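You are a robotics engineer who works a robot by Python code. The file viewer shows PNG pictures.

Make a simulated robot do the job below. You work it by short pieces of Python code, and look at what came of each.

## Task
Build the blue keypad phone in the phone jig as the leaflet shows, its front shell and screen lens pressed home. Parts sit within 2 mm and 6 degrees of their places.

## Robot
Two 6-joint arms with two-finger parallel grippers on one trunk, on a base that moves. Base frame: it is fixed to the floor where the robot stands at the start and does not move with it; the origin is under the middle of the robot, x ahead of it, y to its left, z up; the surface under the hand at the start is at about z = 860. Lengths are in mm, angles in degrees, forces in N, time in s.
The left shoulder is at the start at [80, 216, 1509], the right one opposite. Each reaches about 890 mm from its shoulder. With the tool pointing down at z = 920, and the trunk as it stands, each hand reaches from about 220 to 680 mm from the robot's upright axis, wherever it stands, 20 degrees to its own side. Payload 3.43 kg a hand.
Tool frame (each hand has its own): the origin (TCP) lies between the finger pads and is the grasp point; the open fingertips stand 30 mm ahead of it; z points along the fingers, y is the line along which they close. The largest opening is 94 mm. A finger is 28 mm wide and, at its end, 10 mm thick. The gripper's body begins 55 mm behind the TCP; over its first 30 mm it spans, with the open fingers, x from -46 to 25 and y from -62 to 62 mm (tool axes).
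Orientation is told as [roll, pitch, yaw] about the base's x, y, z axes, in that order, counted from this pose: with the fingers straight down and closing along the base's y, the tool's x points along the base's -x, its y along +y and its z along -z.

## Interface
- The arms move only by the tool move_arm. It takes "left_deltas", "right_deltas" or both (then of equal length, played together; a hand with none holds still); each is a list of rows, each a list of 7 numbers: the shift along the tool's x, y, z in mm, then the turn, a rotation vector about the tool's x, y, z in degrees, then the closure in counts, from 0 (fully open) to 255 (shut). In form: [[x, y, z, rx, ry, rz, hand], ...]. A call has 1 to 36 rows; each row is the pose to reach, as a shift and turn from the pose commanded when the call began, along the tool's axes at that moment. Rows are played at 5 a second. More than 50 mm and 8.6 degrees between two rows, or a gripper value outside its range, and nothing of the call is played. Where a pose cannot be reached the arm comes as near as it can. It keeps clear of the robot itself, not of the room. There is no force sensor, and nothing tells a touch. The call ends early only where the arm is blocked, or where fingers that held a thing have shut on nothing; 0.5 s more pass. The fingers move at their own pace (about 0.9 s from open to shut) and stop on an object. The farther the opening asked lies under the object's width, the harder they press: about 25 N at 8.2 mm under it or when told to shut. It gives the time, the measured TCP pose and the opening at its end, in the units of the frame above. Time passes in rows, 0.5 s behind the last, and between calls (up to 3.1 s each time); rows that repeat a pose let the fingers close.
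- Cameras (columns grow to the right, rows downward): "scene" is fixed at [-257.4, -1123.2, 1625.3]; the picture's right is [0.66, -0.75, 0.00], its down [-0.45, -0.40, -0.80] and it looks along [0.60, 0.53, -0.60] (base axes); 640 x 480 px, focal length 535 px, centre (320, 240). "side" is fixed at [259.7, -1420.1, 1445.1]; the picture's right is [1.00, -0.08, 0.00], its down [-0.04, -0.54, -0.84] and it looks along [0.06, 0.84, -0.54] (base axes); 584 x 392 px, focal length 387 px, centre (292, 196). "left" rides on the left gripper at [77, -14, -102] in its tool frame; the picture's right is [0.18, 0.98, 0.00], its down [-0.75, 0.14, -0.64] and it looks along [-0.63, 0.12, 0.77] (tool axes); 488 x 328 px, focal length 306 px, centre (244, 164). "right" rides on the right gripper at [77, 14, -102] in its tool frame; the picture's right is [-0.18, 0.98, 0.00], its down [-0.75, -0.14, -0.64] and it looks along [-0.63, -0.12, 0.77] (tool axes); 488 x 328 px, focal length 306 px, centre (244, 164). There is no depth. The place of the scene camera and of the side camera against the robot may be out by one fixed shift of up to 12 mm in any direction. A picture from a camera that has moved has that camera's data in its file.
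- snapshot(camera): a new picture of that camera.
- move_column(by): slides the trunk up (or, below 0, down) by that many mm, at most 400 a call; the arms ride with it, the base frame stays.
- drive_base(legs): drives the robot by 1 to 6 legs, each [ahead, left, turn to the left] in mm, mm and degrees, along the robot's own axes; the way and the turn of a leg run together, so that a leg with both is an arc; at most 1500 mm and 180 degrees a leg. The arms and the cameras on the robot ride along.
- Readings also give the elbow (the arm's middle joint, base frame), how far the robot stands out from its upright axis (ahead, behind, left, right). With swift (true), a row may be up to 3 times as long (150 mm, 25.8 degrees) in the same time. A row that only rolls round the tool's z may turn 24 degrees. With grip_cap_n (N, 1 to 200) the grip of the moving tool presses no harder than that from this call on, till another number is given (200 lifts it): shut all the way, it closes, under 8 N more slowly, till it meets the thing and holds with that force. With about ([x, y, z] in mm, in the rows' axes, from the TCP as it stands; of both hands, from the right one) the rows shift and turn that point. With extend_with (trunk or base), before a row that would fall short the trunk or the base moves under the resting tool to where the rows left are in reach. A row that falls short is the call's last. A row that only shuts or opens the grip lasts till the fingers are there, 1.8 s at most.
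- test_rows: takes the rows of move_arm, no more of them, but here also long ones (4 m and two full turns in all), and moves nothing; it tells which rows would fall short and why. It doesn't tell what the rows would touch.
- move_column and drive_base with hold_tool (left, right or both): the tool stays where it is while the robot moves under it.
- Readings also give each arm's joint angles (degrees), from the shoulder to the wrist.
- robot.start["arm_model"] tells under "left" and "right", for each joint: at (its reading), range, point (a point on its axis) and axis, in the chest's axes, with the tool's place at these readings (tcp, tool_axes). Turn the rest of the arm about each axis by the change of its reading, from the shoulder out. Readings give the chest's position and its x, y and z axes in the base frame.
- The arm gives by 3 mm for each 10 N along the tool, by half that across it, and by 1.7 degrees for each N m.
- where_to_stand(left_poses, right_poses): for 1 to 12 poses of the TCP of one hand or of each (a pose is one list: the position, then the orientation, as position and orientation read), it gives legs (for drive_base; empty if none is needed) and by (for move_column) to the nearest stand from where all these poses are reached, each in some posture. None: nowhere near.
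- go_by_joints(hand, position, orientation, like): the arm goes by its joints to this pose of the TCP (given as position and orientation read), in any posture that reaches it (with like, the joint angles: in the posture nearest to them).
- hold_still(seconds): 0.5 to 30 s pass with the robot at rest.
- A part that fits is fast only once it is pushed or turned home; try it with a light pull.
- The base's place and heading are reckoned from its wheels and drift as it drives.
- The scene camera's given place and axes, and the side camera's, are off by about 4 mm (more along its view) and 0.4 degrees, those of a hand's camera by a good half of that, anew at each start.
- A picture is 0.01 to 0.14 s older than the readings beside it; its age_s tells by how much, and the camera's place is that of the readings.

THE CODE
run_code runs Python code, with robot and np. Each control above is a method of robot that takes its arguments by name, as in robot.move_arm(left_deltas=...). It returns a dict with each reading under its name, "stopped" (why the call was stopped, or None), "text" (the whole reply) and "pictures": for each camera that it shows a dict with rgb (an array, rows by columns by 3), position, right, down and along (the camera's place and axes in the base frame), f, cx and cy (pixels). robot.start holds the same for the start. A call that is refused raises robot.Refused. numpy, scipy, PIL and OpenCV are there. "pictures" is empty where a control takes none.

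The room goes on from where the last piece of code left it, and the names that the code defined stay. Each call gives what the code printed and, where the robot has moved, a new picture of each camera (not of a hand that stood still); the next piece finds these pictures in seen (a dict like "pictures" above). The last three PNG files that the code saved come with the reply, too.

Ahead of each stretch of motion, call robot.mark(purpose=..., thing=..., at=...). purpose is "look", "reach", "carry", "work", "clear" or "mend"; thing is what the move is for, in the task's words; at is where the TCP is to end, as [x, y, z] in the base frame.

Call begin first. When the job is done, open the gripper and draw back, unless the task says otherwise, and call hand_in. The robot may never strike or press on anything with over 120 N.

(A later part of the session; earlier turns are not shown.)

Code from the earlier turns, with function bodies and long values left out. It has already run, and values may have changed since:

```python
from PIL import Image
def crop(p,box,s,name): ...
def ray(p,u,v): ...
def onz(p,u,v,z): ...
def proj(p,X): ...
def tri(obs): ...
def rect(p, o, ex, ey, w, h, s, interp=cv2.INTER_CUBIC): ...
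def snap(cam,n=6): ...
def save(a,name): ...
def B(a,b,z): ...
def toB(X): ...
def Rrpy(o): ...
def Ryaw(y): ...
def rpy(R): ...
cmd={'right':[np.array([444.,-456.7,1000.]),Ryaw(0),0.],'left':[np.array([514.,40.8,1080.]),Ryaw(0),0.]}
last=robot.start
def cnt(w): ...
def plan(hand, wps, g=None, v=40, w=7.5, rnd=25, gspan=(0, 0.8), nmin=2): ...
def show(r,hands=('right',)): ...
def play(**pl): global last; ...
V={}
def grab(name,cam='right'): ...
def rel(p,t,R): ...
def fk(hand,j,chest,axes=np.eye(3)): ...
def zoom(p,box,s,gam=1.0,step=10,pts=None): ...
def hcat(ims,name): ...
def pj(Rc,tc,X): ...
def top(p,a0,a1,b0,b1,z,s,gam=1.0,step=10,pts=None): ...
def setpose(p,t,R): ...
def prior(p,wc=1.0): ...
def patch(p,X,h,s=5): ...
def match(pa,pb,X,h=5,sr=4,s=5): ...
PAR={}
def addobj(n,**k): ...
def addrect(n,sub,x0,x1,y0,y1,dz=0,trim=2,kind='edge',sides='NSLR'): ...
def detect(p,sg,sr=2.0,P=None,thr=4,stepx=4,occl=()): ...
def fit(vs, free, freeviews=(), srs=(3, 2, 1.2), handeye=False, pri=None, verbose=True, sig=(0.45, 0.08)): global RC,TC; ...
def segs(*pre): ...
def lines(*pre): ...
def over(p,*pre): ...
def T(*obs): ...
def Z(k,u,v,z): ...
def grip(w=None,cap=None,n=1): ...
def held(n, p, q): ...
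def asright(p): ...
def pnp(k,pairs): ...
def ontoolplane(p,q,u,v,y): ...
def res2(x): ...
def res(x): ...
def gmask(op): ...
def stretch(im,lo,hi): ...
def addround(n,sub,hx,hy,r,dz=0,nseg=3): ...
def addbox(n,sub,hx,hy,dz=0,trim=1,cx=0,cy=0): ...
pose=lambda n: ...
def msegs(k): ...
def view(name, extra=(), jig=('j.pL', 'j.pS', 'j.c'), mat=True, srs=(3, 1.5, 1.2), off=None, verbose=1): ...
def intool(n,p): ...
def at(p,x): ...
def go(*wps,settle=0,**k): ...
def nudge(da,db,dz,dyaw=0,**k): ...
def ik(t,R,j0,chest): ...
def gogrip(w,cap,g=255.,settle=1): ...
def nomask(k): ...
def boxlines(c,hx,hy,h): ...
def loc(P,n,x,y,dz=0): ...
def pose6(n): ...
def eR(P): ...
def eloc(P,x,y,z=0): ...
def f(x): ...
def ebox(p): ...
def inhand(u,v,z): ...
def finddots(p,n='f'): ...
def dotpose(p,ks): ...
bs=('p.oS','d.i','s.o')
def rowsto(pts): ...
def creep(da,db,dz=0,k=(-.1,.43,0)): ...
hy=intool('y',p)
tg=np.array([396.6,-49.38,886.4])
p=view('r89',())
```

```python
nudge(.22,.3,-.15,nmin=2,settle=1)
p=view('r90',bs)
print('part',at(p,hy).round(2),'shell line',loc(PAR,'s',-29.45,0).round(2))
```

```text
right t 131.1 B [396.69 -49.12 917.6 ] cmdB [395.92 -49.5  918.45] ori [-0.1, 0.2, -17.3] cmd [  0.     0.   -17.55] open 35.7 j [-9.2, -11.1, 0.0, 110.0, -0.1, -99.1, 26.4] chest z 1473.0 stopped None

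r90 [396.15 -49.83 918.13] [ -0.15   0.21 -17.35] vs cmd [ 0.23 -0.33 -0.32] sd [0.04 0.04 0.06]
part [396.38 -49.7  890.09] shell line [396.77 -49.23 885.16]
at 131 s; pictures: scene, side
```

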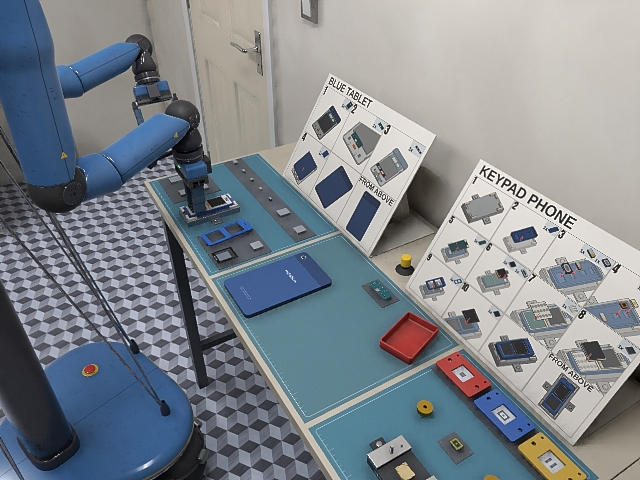

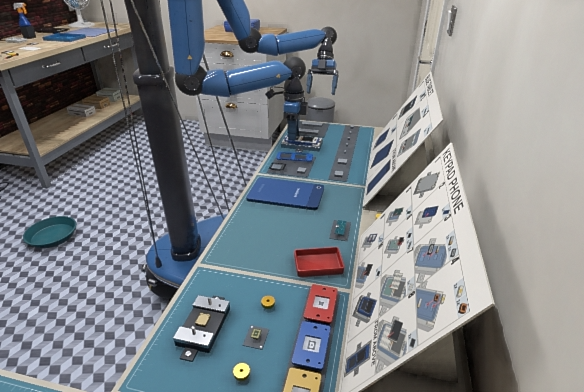

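```python
import inspect
print(toB(cmd['right'][0]), rpy(cmd['right'][1]), cmd['right'][2]); print(last['text'][:1500])
p=V['r90']
Image.fromarray(np.clip(p['rgb'],0,255).astype(np.uint8)).resize((1464,984),Image.BICUBIC).save('a.png')
q=grab('lx','left');zoom(q,(150,120,320,240),7,0.8,20).save('b.png')
s=snap('scene',1);Image.fromarray(np.clip(s['rgb'],0,255).astype(np.uint8)).resize((1280,960),Image.BICUBIC).save('c.png')
print(sorted(k for k in PAR if k.startswith(('y.','s.'))));print({k:round(v,2) for k,v in PAR.items() if k.startswith(('y.','s.'))})
```

```text
[395.92 -49.5  918.45] [  0.     0.   -17.55] 255.0
t: 131.1
left_position: [504.5, 161.0, 965.9]
left_orientation: [2.2, -30.0, -112.8]
left_opening: 94.1
left_joint angles: [5.4, 16.5, 0.0, 81.3, 28.8, -108.4, -110.9]
left_elbow: [219.1, 230.5, 1136.8]
right_position: [362.1, -169.3, 917.6]
right_orientation: [-0.1, 0.2, -17.3]
right_opening: 35.7
right_joint angles: [-9.2, -11.1, 0.0, 110.0, -0.1, -99.1, 26.4]
right_elbow: [45.8, -220.0, 1112.2]
right joints allow a turn about the tool's z of: [140.0, -190.0]
trunk travel left (down, up): [-805.0, 35.0]
robot x, y, heading: [0.2, -3.1, -0.2]
stands out: [580.0, 332.0, 312.0, 304.0]
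chest position: [0.7, -0.2, 1473.0]
chest axes: [[1.0, 0.0, -0.0002], [0.0, 1.0, 0.0], [0.0002, 0.0, 1.0]]
['s.a', 's.b', 's.bL', 's.bN', 's.bR', 's.bS', 's.bdz', 's.oL', 's.oN', 's.oR', 's.oS', 's.odz', 's.pcL', 's.pcN', 's.pcR', 's.pcS', 's.pcdz', 's.plL', 's.plN', 's.plR', 's.plS', 's.pldz', 's.pmL', 's.pmN', 's.pmR', 's.pmS', 's.pmdz', 's.psL', 's.psN', 's.psR', 's.psS', 's.psdz', 's.yaw', 's.z', 'y.a', 'y.b', 'y.bcx', 'y.bcy', 'y.bdz', 'y.bx', 'y.by', 'y.ncx', 'y.ncy', 'y.ndz', 'y.nx', 'y.ny', 'y.ocx', 'y.ocy', 'y.odz', 'y.ox', 'y.oy', 'y.yaw', 'y.z']
{'s.a': 426.22, 's.b': -49.03, 's.z': np.float64(885.16), 's.yaw': np.float64(0.39), 's.oS': -58.02, 's.oN': 58.02, 's.oR': -25.08, 's.oL': 25.08, 's.odz': 0.0, 's.bS': -56.7, 's.bN': 56.7, 's.bR': -24.7, 's.bL': 24.7, 's.bdz': np.float64(-8.84), 's.psS': -45.2, 's.psN': -26.8, 's.psR': -13.2, 's.psL': 13.2, 's.psdz': -4.8, 's.pmS': -10.2, 's.pmN': -1.8, 's.pmR': -9.2, 's.pmL': 9.2, 's.pmdz': -4.8, 's.pcS': 15.8, 's.pcN': 28.2, 's.pcR': -6.2, 's.pcL': 6.2, 's.pcdz': -4.8, 's.plS': 38.8, 's.plN': 47.2, 's.plR': -8.2, 's.plL': 8.2, 's.pldz': -4.8, 'y.a': np.float64(396.91), 'y.b': np.float64(-48.91), 'y.z': 890.49, 'y.yaw': 0.49, 'y.ox': 17.95, 'y.oy': 18.0, 'y.odz': 0, 'y.ocx': 0, 'y.ocy': 0, 'y.nx': np.float64(4.77), 'y.ny': np.float64(6.64), 'y.ndz': 0, 'y.ncx': np.float64(12.77), 'y.ncy': np.float64(-0.02), 'y.bx': 20.25, 'y.by': np.float64(20.38), 'y.bdz': -3.85, 'y.bcx': 0, 'y.bcy': 0}
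at 131 s; pictures: a.png, b.png, c.png
```

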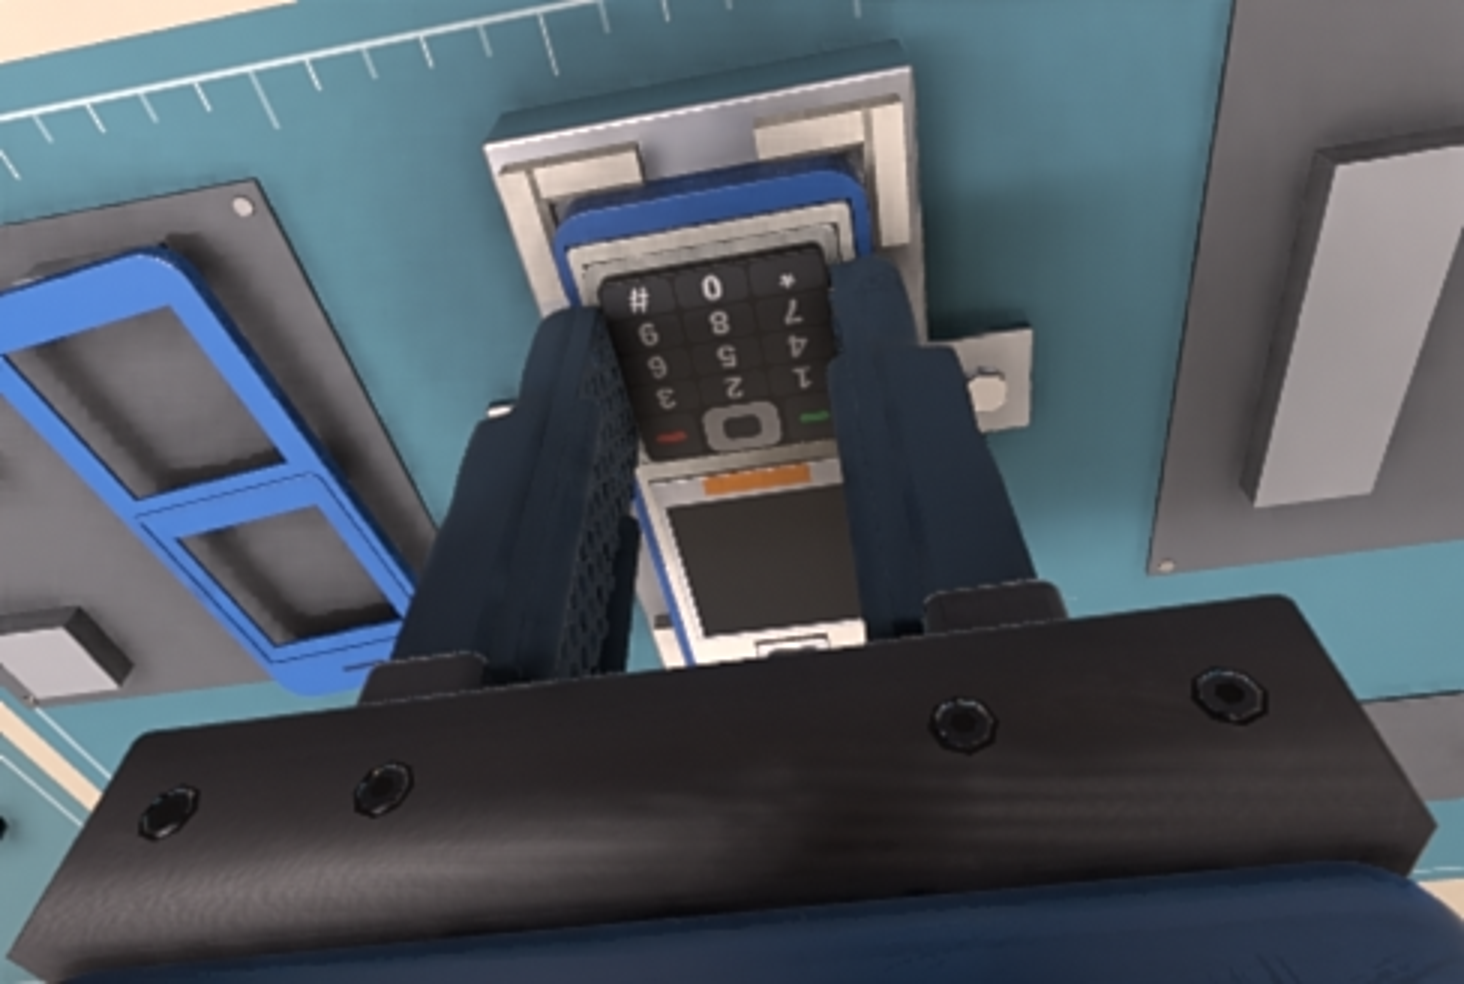

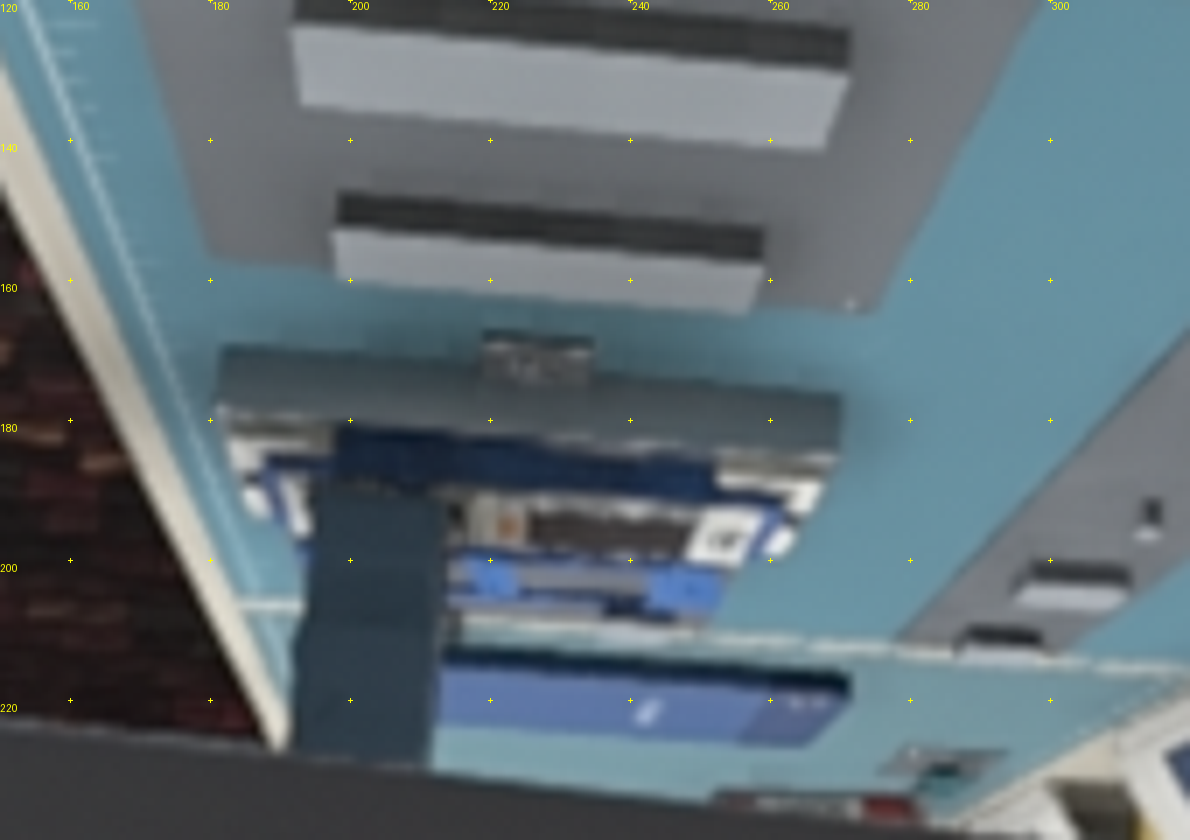

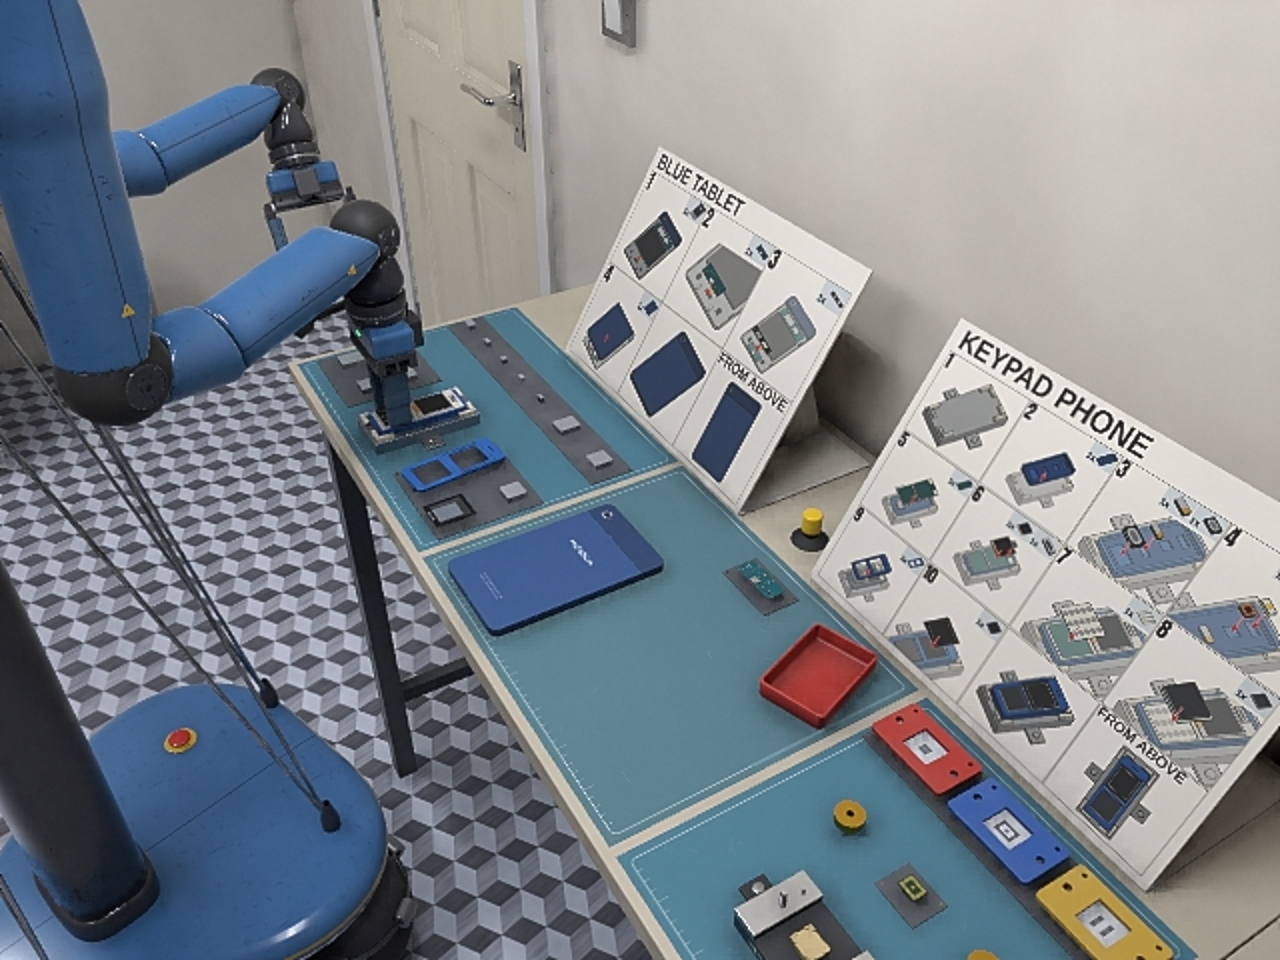

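```python
p=view('r91',bs)
print('in hand',at(p,hy).round(2))
addobj('y',a=at(p,hy)[0],b=at(p,hy)[1],z=at(p,hy)[2])
fit({'r91':segs('y.n','y.oN','y.bS')},['y.a','y.b','y.yaw'],srs=(2,1.2))
zoom(p,(170,50,310,180),8,0.7,20,over(p,'y.n','y.oN','y.bS','p.oS','d.i')).save('a.png')
hcat([top(V[k],358,494,-200,-126,874,6,0.8) for k in ('r1','r83','r84','r85')]).save('b.png')
for k in V:
    if 't' in V[k] and k[0]=='r': print(k,toB(V[k]['t']).round(0),round(rpy(V[k]['Rt'])[2]),end=' | ')
```

```text
r91 [396.15 -49.83 918.13] [ -0.15   0.21 -17.35] vs cmd [ 0.23 -0.33 -0.32] sd [0.04 0.04 0.06]
in hand [396.38 -49.7  890.09]
y.a 396.39(0.07), y.b -49.64(0.13), y.yaw 0.22(0.50)
Traceback (most recent call last):
  File "code118", line 6, in <module>
    hcat([top(V[k],358,494,-200,-126,874,6,0.8) for k in ('r1','r83','r84','r85')]).save('b.png')
    ~~~~^^^^^^^^^^^^^^^^^^^^^^^^^^^^^^^^^^^^^^^^^^^^^^^^^^^^^^^^^^^^^^^^^^^^^^^^^^^
TypeError: hcat() missing 1 required positional argument: 'name'
at 131 s; pictures: a.png
```

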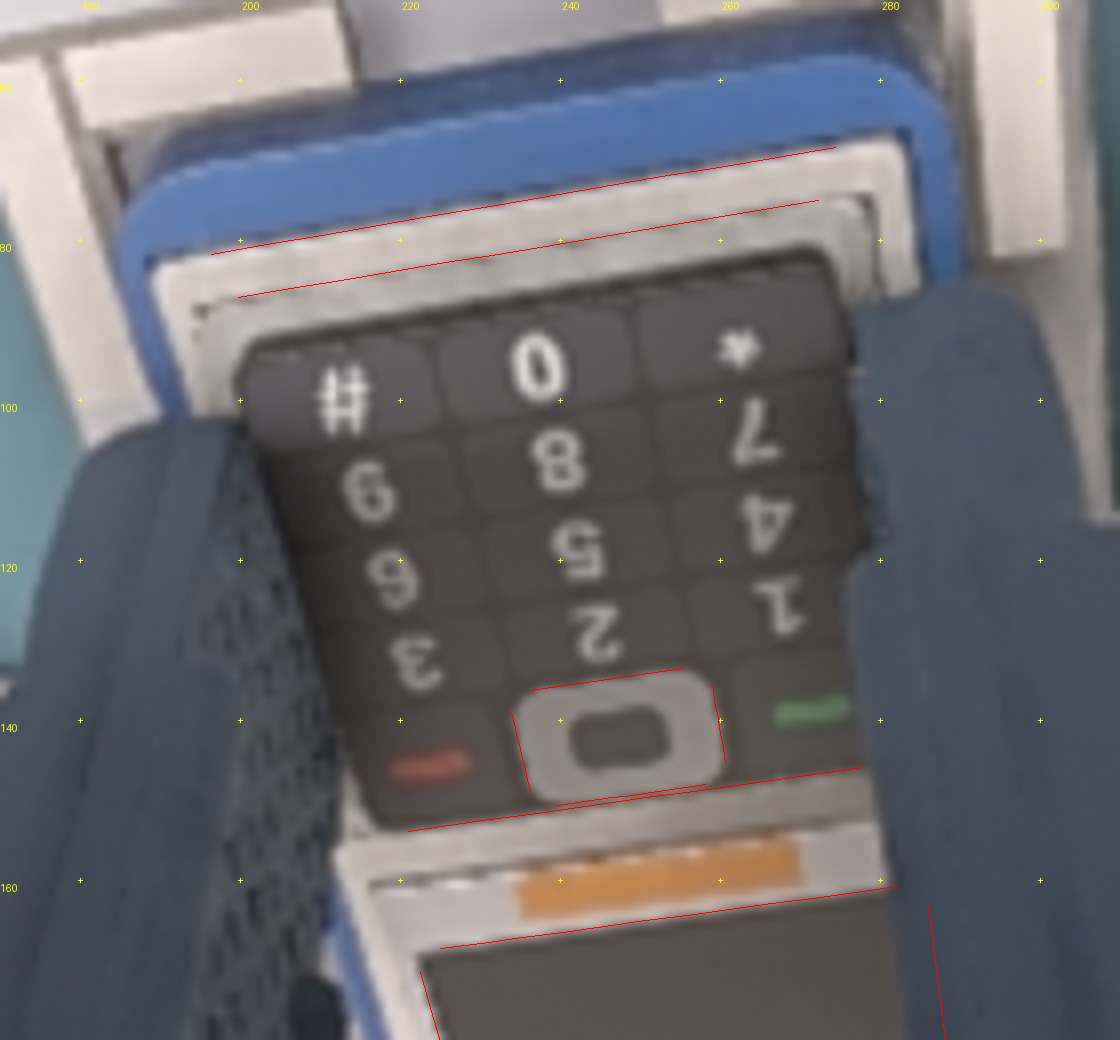

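```python
hcat([top(V[k],358,494,-200,-126,874,5,0.8) for k in ('r1','r83','r84','r85')],'b.png')
for k in V:
    if 't' in V[k] and k[0]=='r': print(k,toB(V[k]['t']).round(0),round(rpy(V[k]['Rt'])[2]),end=' | ')
```

```text
r1 [ 400. -180.  965.] -18 | r2 [401. -10. 966.] -18 | r3 [405. 150. 955.] -18 | r0 [ 564. -297. 1000.] 0 | r4 [428. 141. 899.] -18 | r5 [427. 141. 898.] -18 | r6 [428. -50. 911.] -18 | r7 [429. -49. 906.] -17 | r8 [429. -49. 906.] -18 | r9 [429. -49. 906.] -18 | r10 [536.  69. 949.] -17 | r11 [580. 156. 909.] -18 | r12 [581. 156. 902.] -18 | r13 [580. 156. 903.] -18 | r14 [391. -48. 920.] -18 | r15 [390. -50. 915.] -18 | r16 [389. -50. 916.] -18 | r17 [389. -50. 916.] -18 | r18 [390. -49. 916.] -18 | r19 [390. -49. 915.] -18 | r20 [586.  70. 905.] 70 | r21 [585.  69. 895.] 70 | r22 [419. -55. 916.] 72 | r23 [420. -52. 914.] 72 | r24 [421. -52. 914.] 72 | r25 [420. -53. 914.] 72 | r26 [421. -53. 912.] 72 | r27 [421. -53. 911.] 72 | r28 [581.  37. 904.] 72 | r29 [581.  36. 903.] 72 | r30 [449. -48. 915.] 72 | r31 [449. -49. 914.] 72 | r32 [449. -49. 911.] 72 | r33 [449. -49. 911.] 72 | r34 [579. -40. 904.] 56 | r35 [580. -39. 894.] 56 | r36 [470. -55. 917.] 72 | r37 [469. -55. 916.] 72 | r38 [470. -54. 916.] 72 | r39 [470. -54. 916.] 72 | r40 [469. -55. 916.] 72 | r41 [469. -55. 916.] 72 | r42 [415.  71. 902.] -13 | r43 [415.  71. 901.] -13 | r44 [425. -49. 917.] -18 | r45 [426. -49. 917.] -18 | r46 [426. -50. 915.] -18 | r47 [426. -50. 915.] -18 | r48 [595. -88. 904.] -41 | r49 [596. -88. 894.] -41 | r50 [596. -88. 894.] -41 | r51 [604. -91. 894.] -41 | r52 [599. -89. 893.] -41 | r53 [599. -90. 894.] -41 | r54 [480. -48. 920.] -18 | r55 [481. -50. 918.] -18 | r56 [481. -50. 918.] -18 | r57 [481. -50. 918.] -18 | r58 [479. -50. 918.] -18 | r59 [479.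 -50. 918.] -18 | r60 [480. -49. 918.] -18 | r61 [480. -50. 919.] -18 | r62 [ 582. -149.  901.] -18 | r63 [ 582. -148.  902.] -18 | r64 [443. -49. 920.] -18 | r65 [444. -50. 918.] -18 | r66 [444. -50. 918.] -18 | r67 [444. -49. 917.] -18 | r68 [444. -49. 917.] -18 | r69 [ 581. -229.  900.] -12 | r70 [ 580. -230.  901.] -11 | r71 [396. -49. 918.] -18 | r72 [397. -50. 918.] -18 | r73 [397. -50. 917.] -18 | r74 [397. -50. 917.] -17 | r75 [396. -49. 917.] -17 | r76 [397. -50. 917.] -17 | r77 [397. -50. 917.] -17 | r78 [397. -49. 917.] -17 | r79 [396. -50. 917.] -17 | r80 [396. -50. 917.] -17 | r81 [396. -50. 917.] -17 | r82 [396. -50. 917.] -17 | r83 [397. -50. 917.] -17 | r84 [ 423. -129.  934.] -17 | r85 [ 465. -238.  902.] -17 | r86 [ 464. -239.  903.] -16 | r87 [396. -49. 920.] -17 | r88 [396. -49. 919.] -17 | r89 [396. -50. 918.] -17 | r90 [396. -50. 918.] -17 | r91 [396. -50. 918.] -17 |
at 131 s; pictures: b.png
```

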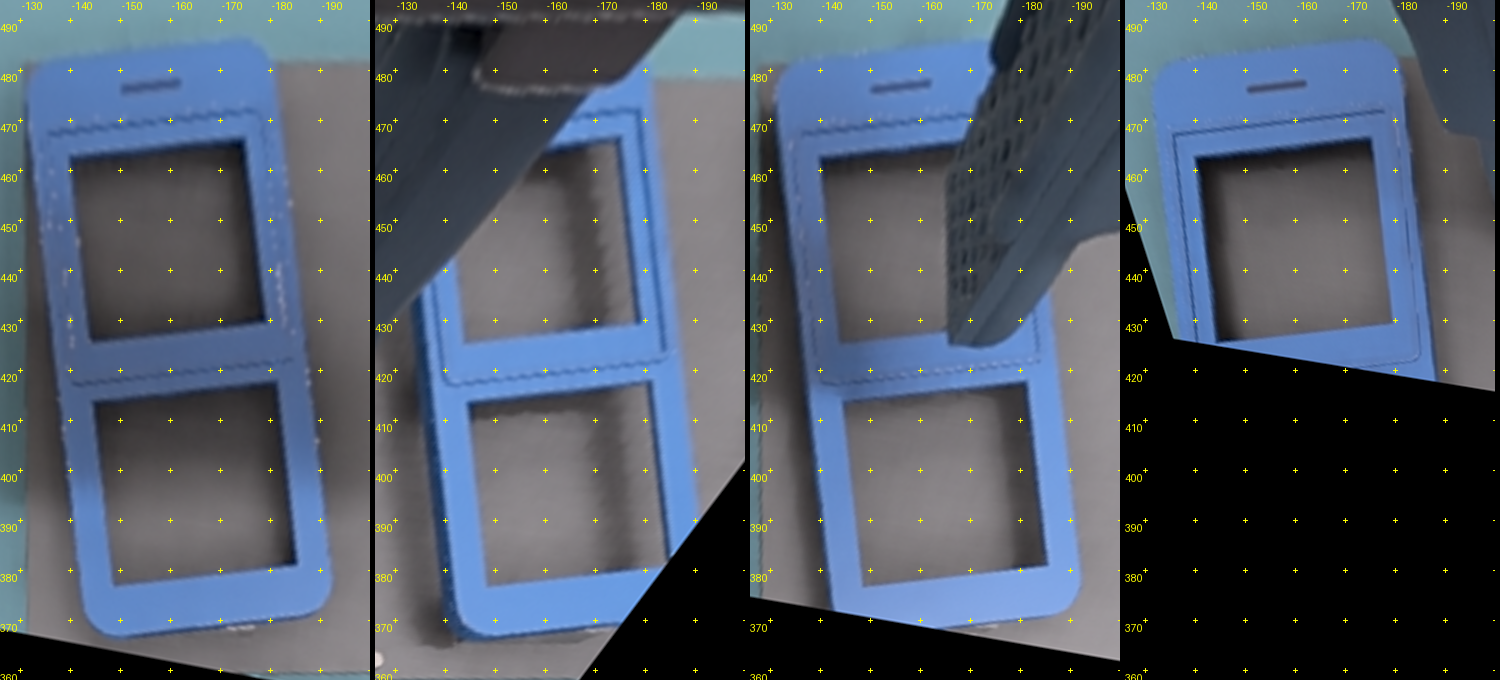

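```python
addobj('F',a=426.3,b=-162,z=874,yaw=6.3)
addbox('F','o',58,25,0,9)
addbox('F','k',18.5,18.5,0,2,cx=-29.5)
addbox('F','w',18.5,17.7,-.8,2,cx=19.5)
vs={'r1':['F.oN','F.oS','F.oR','F.oL']+segs('F.k','F.w'),
    'r83':['F.oR','F.oL','F.oS','F.kN','F.kS','F.kL','F.kR','F.wS','F.wR'],
    'r91':['F.oR','F.oL','F.oS','F.kN','F.kS','F.kL','F.kR','F.wS','F.wR','F.wN','F.wL'],
    'r84':['F.oN','F.oL']+segs('F.k')+['F.wL','F.wN','F.wS'],
    'r85':['F.oN']+segs('F.w')}
fit(vs,pose('F')+['F.ox','F.oy','F.kx','F.ky','F.kcx','F.kcy','F.wx','F.wy','F.wcx','F.wdz'],srs=(3,2,1.2),verbose=2)
hcat([top(V[k],358,494,-200,-126,PAR['F.z'],5,0.8,10,lines('F.')) for k in ('r1','r91','r84','r85')],'b.png')
zoom(V['r91'],(0,70,150,240),6,.7,20).save('a.png')
```

```text
F.a 426.68(0.05), F.b -161.79(0.03), F.z 873.78(0.05), F.yaw 6.37(0.06), F.ox 58.05(0.04), F.oy 25.13(0.04), F.kx 18.69(0.03), F.ky 18.68(0.03), F.kcx -29.51(0.05), F.kcy -0.01(0.05), F.wx 18.84(0.03), F.wy 17.88(0.03), F.wcx 19.49(0.07), F.wdz 0.06(0.08)
r1 F.oN n16 0.21~0.04; r1 F.oS n14 0.05~0.06; r1 F.oR n49 -0.16~0.09; r1 F.oL n49 -0.00~0.09; r1 F.kN n16 0.03~0.03; r1 F.kS n16 0.07~0.03; r1 F.kL n16 0.01~0.02; r1 F.kR n16 -0.10~0.02; r1 F.wN n15 0.04~0.04; r1 F.wS n15 0.09~0.04; r1 F.wL n16 -0.06~0.03; r1 F.wR n16 -0.30~0.04; r83 F.oR n40 0.03~0.05; r83 F.oL n26 -0.07~0.02; r83 F.oS n11 -0.08~0.06; r83 F.kN n16 -0.04~0.02; r83 F.kS n15 -0.00~0.02; r83 F.kL n16 0.01~0.04; r83 F.kR n15 0.09~0.02; r83 F.wS n15 0.06~0.03; r83 F.wR n16 0.13~0.02; r91 F.oR n41 0.00~0.07; r91 F.oL n35 -0.11~0.04; r91 F.oS n11 0.03~0.06; r91 F.kN n16 -0.01~0.02; r91 F.kS n16 0.08~0.04; r91 F.kL n16 -0.03~0.02; r91 F.kR n15 0.07~0.02; r91 F.wS n15 0.10~0.06; r91 F.wR n16 0.09~0.02; r91 F.wN n11 -0.02~0.05; r91 F.wL n12 -0.01~0.01; r84 F.oN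 n16 -0.07~0.07; r84 F.oL n49 0.10~0.11; r84 F.kN n16 0.00~0.08; r84 F.kS n16 -0.13~0.08; r84 F.kL n16 0.00~0.03; r84 F.kR n16 -0.03~0.03; r84 F.wL n16 -0.09~0.05; r84 F.wN n10 -0.03~0.03; r84 F.wS n7 -0.16~0.04; r85 F.oN n16 -0.07~0.09; r85 F.wN n15 0.02~0.04; r85 F.wS n14 -0.05~0.03; r85 F.wL n16 0.17~0.08; r85 F.wR n16 0.09~0.10
at 131 s; pictures: b.png, a.png
```

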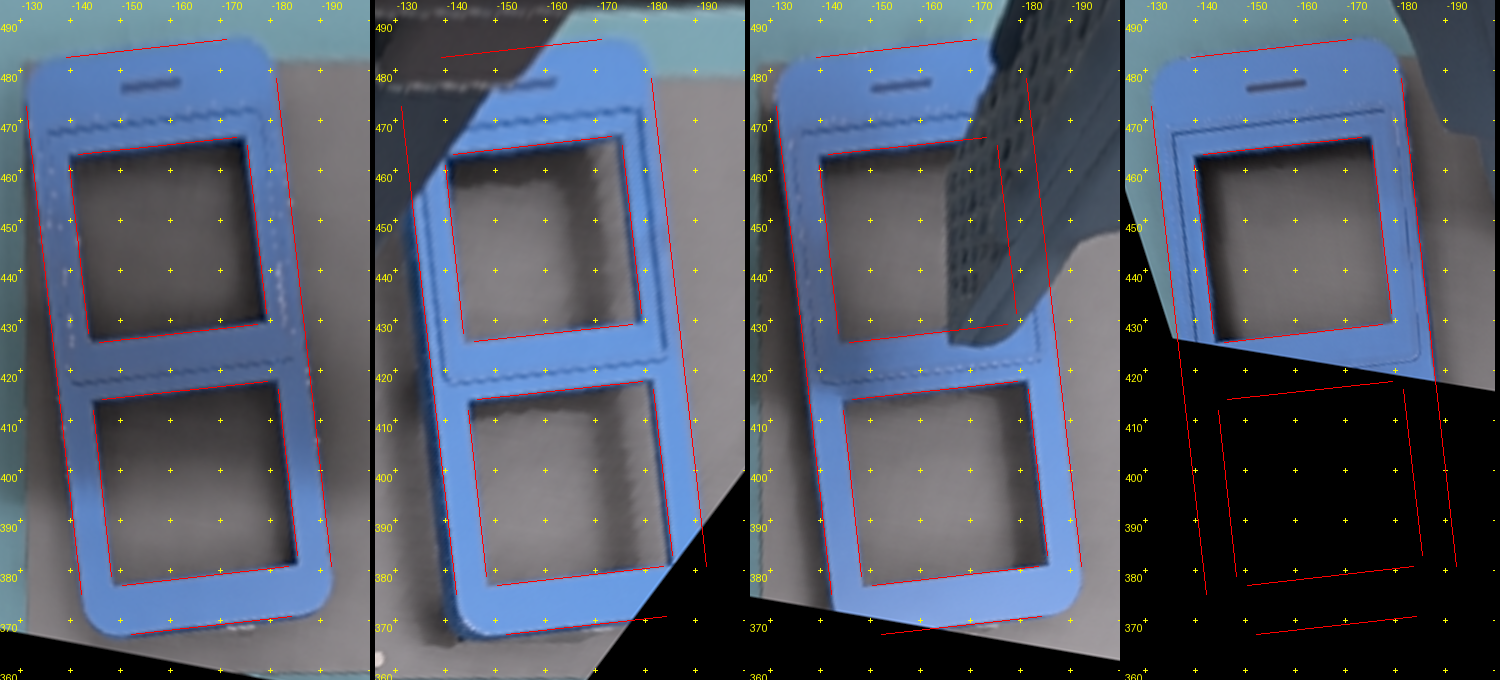

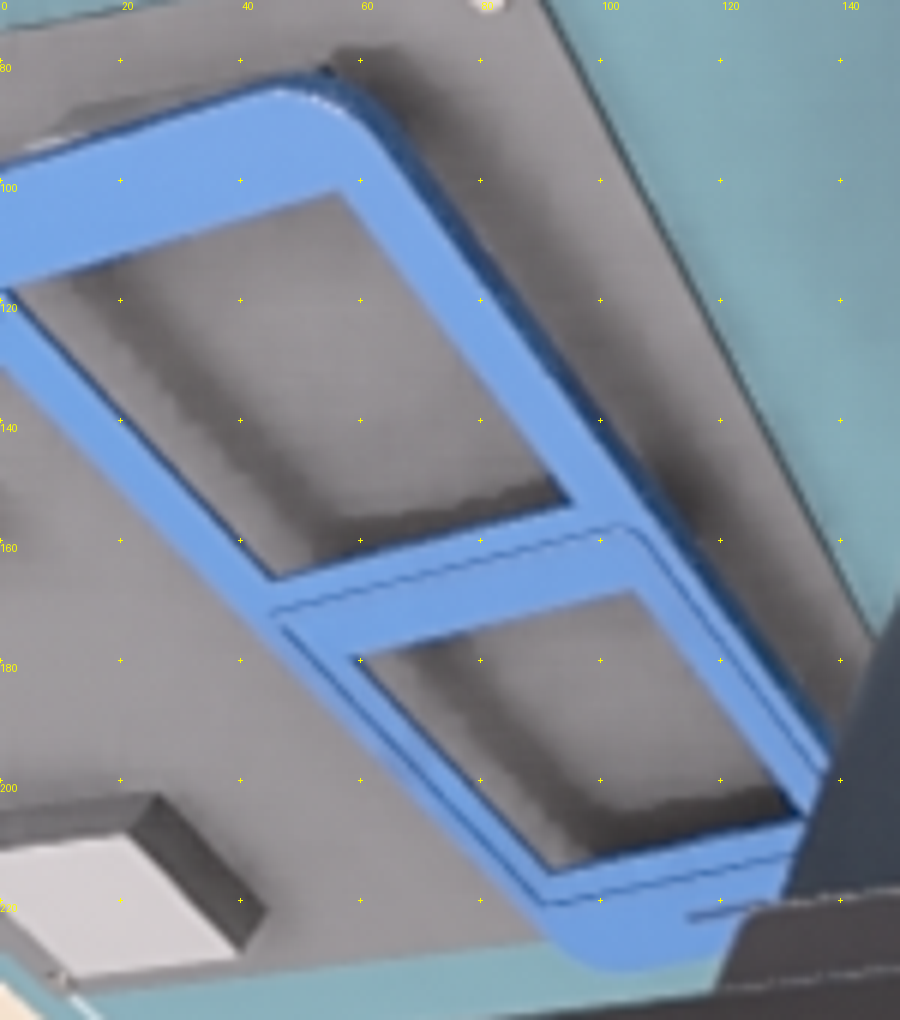

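```python
robot.mark(purpose='carry',thing='keymat',at=B(396.4,-49.3,918).round().tolist())
nudge(.2,.35,-.1,settle=1)
p=view('r92',bs)
print('in hand',at(p,hy).round(2))
addobj('y',a=at(p,hy)[0],b=at(p,hy)[1],z=at(p,hy)[2])
fit({'r92':segs('y.n','y.oN','y.bS')},['y.a','y.b','y.yaw'],srs=(2,1.2))
```

```text
right t 131.6 B [396.79 -49.09 917.5 ] cmdB [396.12 -49.15 918.35] ori [-0.1, 0.1, -17.3] cmd [  0.     0.   -17.55] open 35.7 j [-9.2, -11.1, 0.0, 110.0, -0.1, -99.1, 26.4] chest z 1473.0 stopped None

r92 [396.3  -49.79 917.94] [ -0.14   0.19 -17.34] vs cmd [ 0.18 -0.64 -0.41] sd [0.04 0.04 0.06]
in hand [396.54 -49.66 889.9 ]
y.a 396.54(0.07), y.b -49.73(0.13), y.yaw 0.83(0.46)
at 132 s; pictures: scene, side
```

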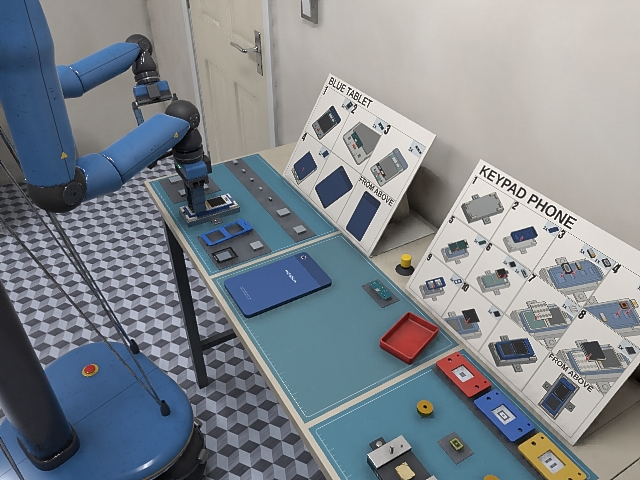

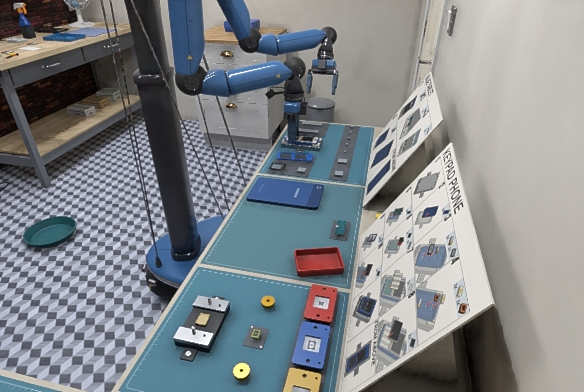

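```python
nudge(.1,.45,0,settle=1)
p=view('r93',bs)
print('in hand',at(p,hy).round(2))
addobj('y',a=at(p,hy)[0],b=at(p,hy)[1],z=at(p,hy)[2])
fit({'r93':segs('y.n','y.oN','y.bS')},['y.a','y.b','y.yaw'],srs=(2,1.2))
zoom(p,(170,50,310,180),8,0.7,20).save('a.png')
```

```text
right t 132.1 B [396.63 -49.88 917.8 ] cmdB [396.22 -48.7  918.35] ori [-0.1, 0.1, -17.3] cmd [  0.     0.   -17.55] open 35.7 j [-9.2, -11.1, 0.0, 110.0, -0.1, -99.0, 26.4] chest z 1473.0 stopped None

r93 [396.38 -49.75 917.7 ] [ -0.16   0.2  -17.37] vs cmd [ 0.16 -1.05 -0.65] sd [0.04 0.04 0.06]
in hand [396.61 -49.63 889.66]
y.a 396.62(0.07), y.b -49.52(0.13), y.yaw 0.00(0.50)
at 132 s; pictures: scene, side, a.png
```

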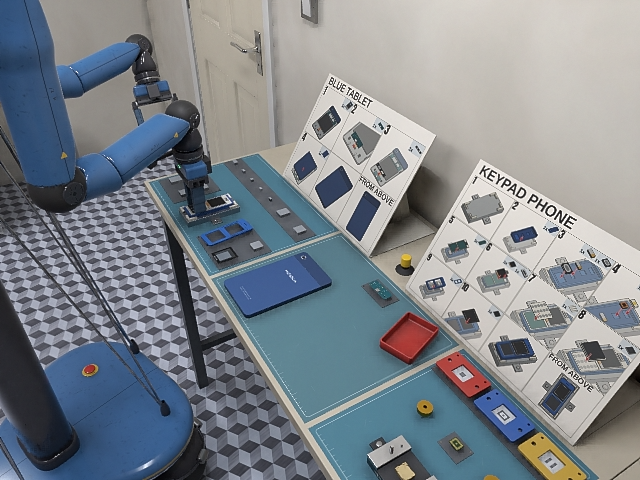

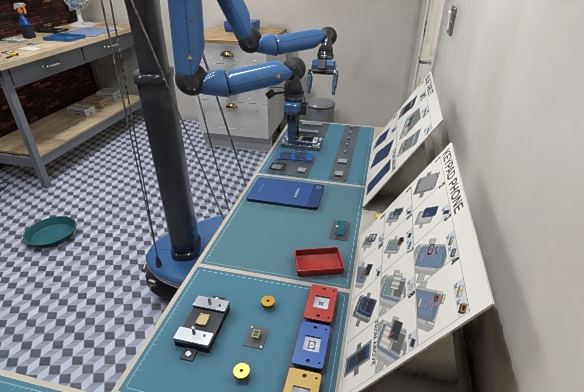

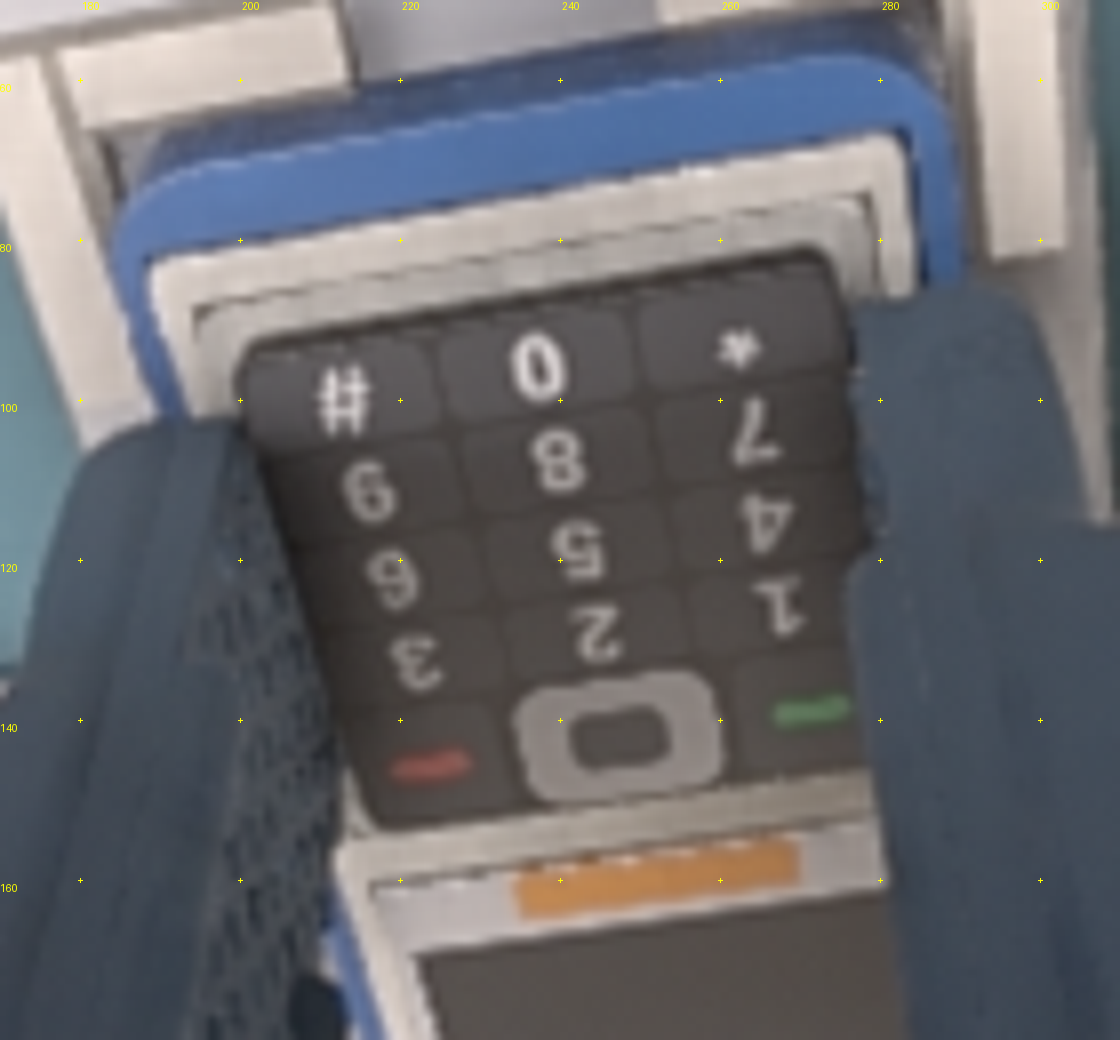

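```python
robot.mark(purpose='clear',thing='keymat',at=B(396.3,-49,918).round().tolist())
grip(62)
p=view('r94',bs)
fit({'r94':segs('y.n','y.oN','y.bS','y.oR','y.oL')},['y.a','y.b','y.yaw'],srs=(2,1.2),verbose=2)
zoom(p,(170,50,320,240),6,0.7,20).save('a.png')
zoom(grab('lx','left'),(170,160,290,215),10,0.8,20).save('b.png')
```

```text
right t 133.1 B [396.82 -49.82 917.5 ] cmdB [396.22 -48.7  918.35] ori [-0.1, 0.1, -17.7] cmd [  0.     0.   -17.55] open 61.7 j [-9.1, -11.1, 0.0, 109.9, -0.1, -99.0, 26.9] chest z 1473.0 stopped None

r94 [396.61 -49.69 917.35] [ -0.16   0.21 -17.85] vs cmd [ 0.39 -0.99 -1.  ] sd [0.04 0.03 0.06]
y.a 396.66(0.06), y.b -49.40(0.06), y.yaw -0.23(0.27)
r94 y.oN n15 0.37~0.25; r94 y.oL n15 -0.27~0.12; r94 y.oR n15 0.64~0.19; r94 y.nN n5 0.05~0.08; r94 y.nS n5 0.23~0.12; r94 y.nL n3 0.13~0.11; r94 y.nR n3 -0.06~0.08; r94 y.bS n17 -0.37~0.15
at 133 s; pictures: scene, right, side, a.png, b.png
```

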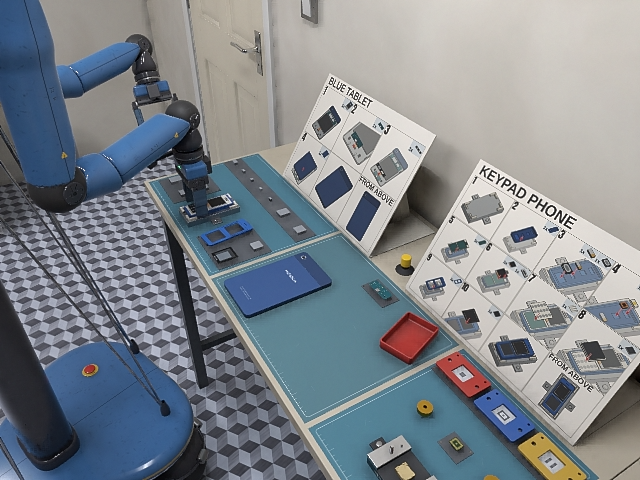

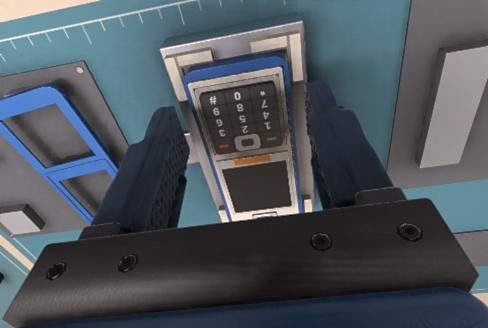

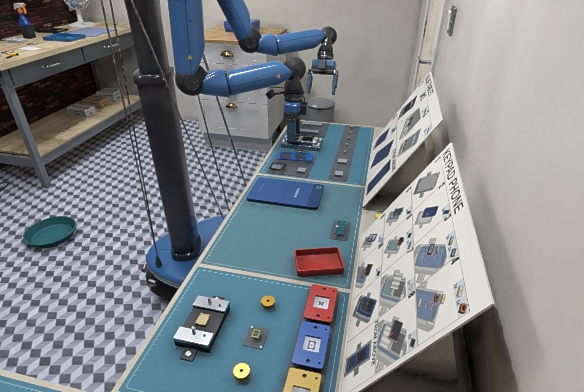

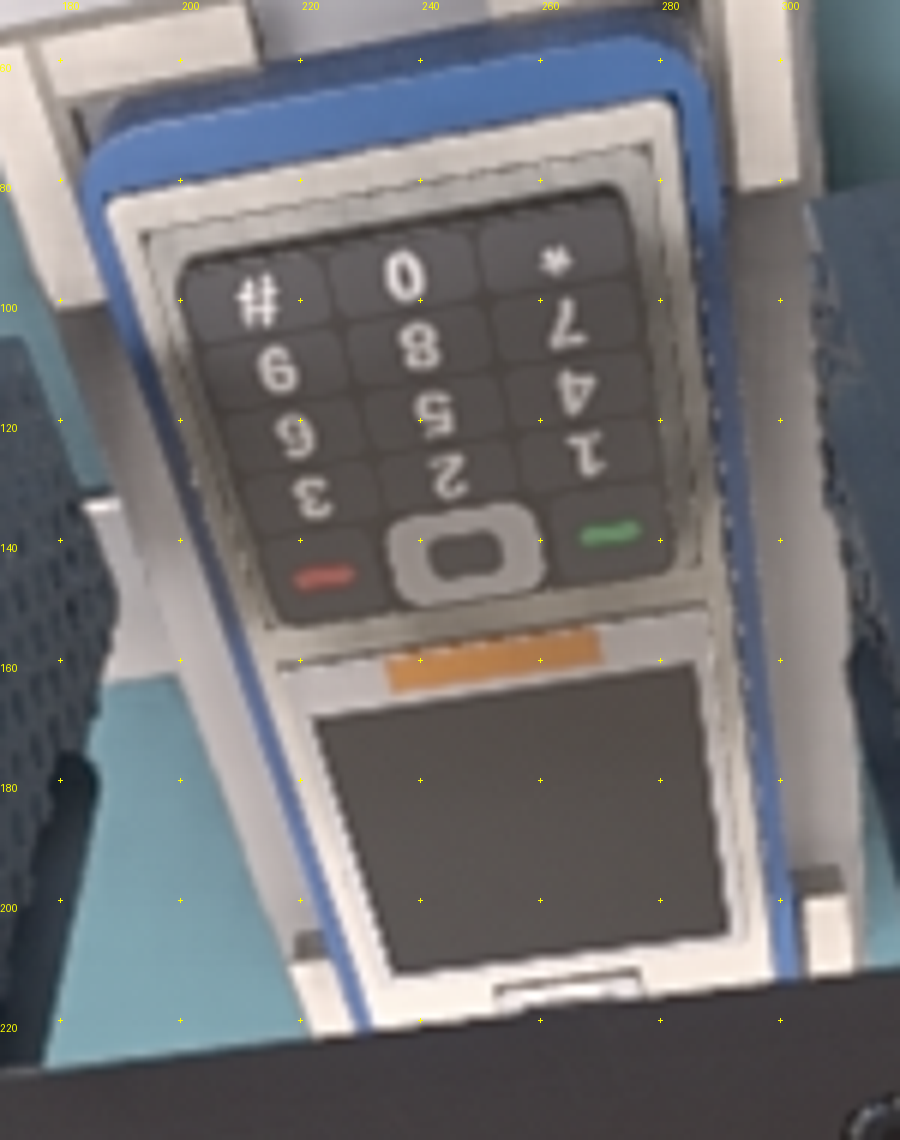

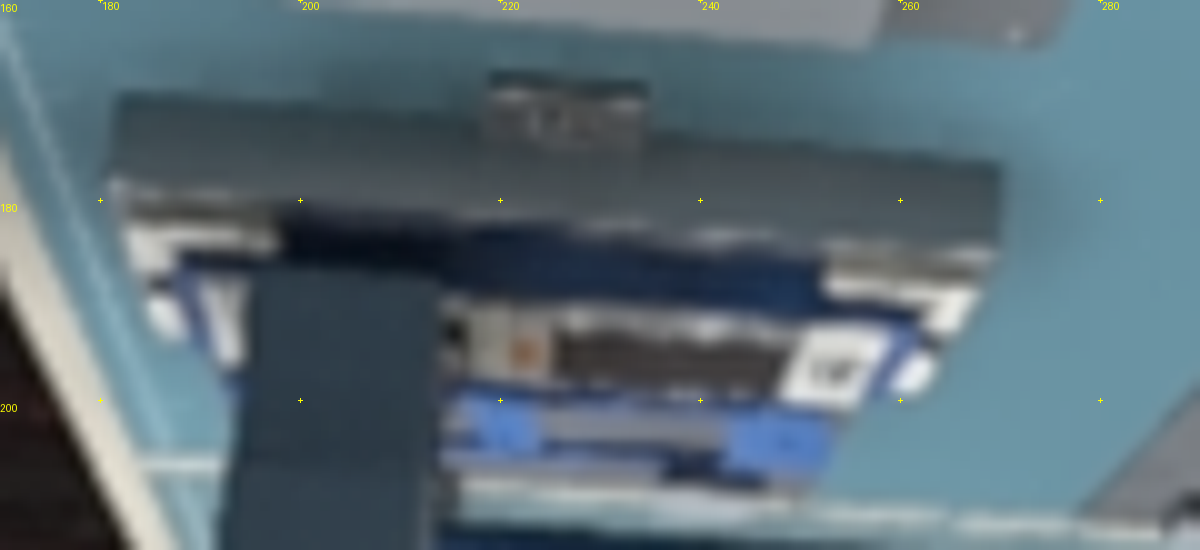

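```python
fit({'r94':segs('y.n','y.oN','y.bS','y.oR','y.oL')},pose('y'),srs=(2,1.2),verbose=2)
addbox('F','b',58.05,25.1,-3.5,9)
fit({'r94':['F.bL','F.bS'],'r91':['F.bL','F.bS'],'r83':['F.bL'],'r2':['F.bL']},['F.bdz'],srs=(1.5,1.2),verbose=2)
zoom(V['r94'],(20,75,130,200),9,.7,20,over(V['r94'],'F.bL','F.bS')).save('a.png')
s=snap('scene',8);zoom(s,(190,205,280,275),13,.8,20).save('b.png')
s=snap('side',8);zoom(s,(260,135,330,180),16,.8,20).save('c.png')
```

```text
y.a 395.88(0.15), y.b -49.33(0.05), y.z 890.98(0.25), y.yaw 0.16(0.21)
r94 y.oN n15 0.12~0.09; r94 y.oL n15 -0.13~0.08; r94 y.oR n15 0.10~0.09; r94 y.nN n5 -0.27~0.07; r94 y.nS n5 0.02~0.11; r94 y.nL n3 0.27~0.04; r94 y.nR n3 -0.17~0.05; r94 y.bS n17 0.07~0.04
F.bdz -3.53(0.07)
r94 F.bL n23 -0.05~0.05; r91 F.bL n35 0.01~0.08; r83 F.bL n26 0.01~0.05; r2 F.bL n25 0.12~0.06
at 133 s; pictures: a.png, b.png, c.png
```

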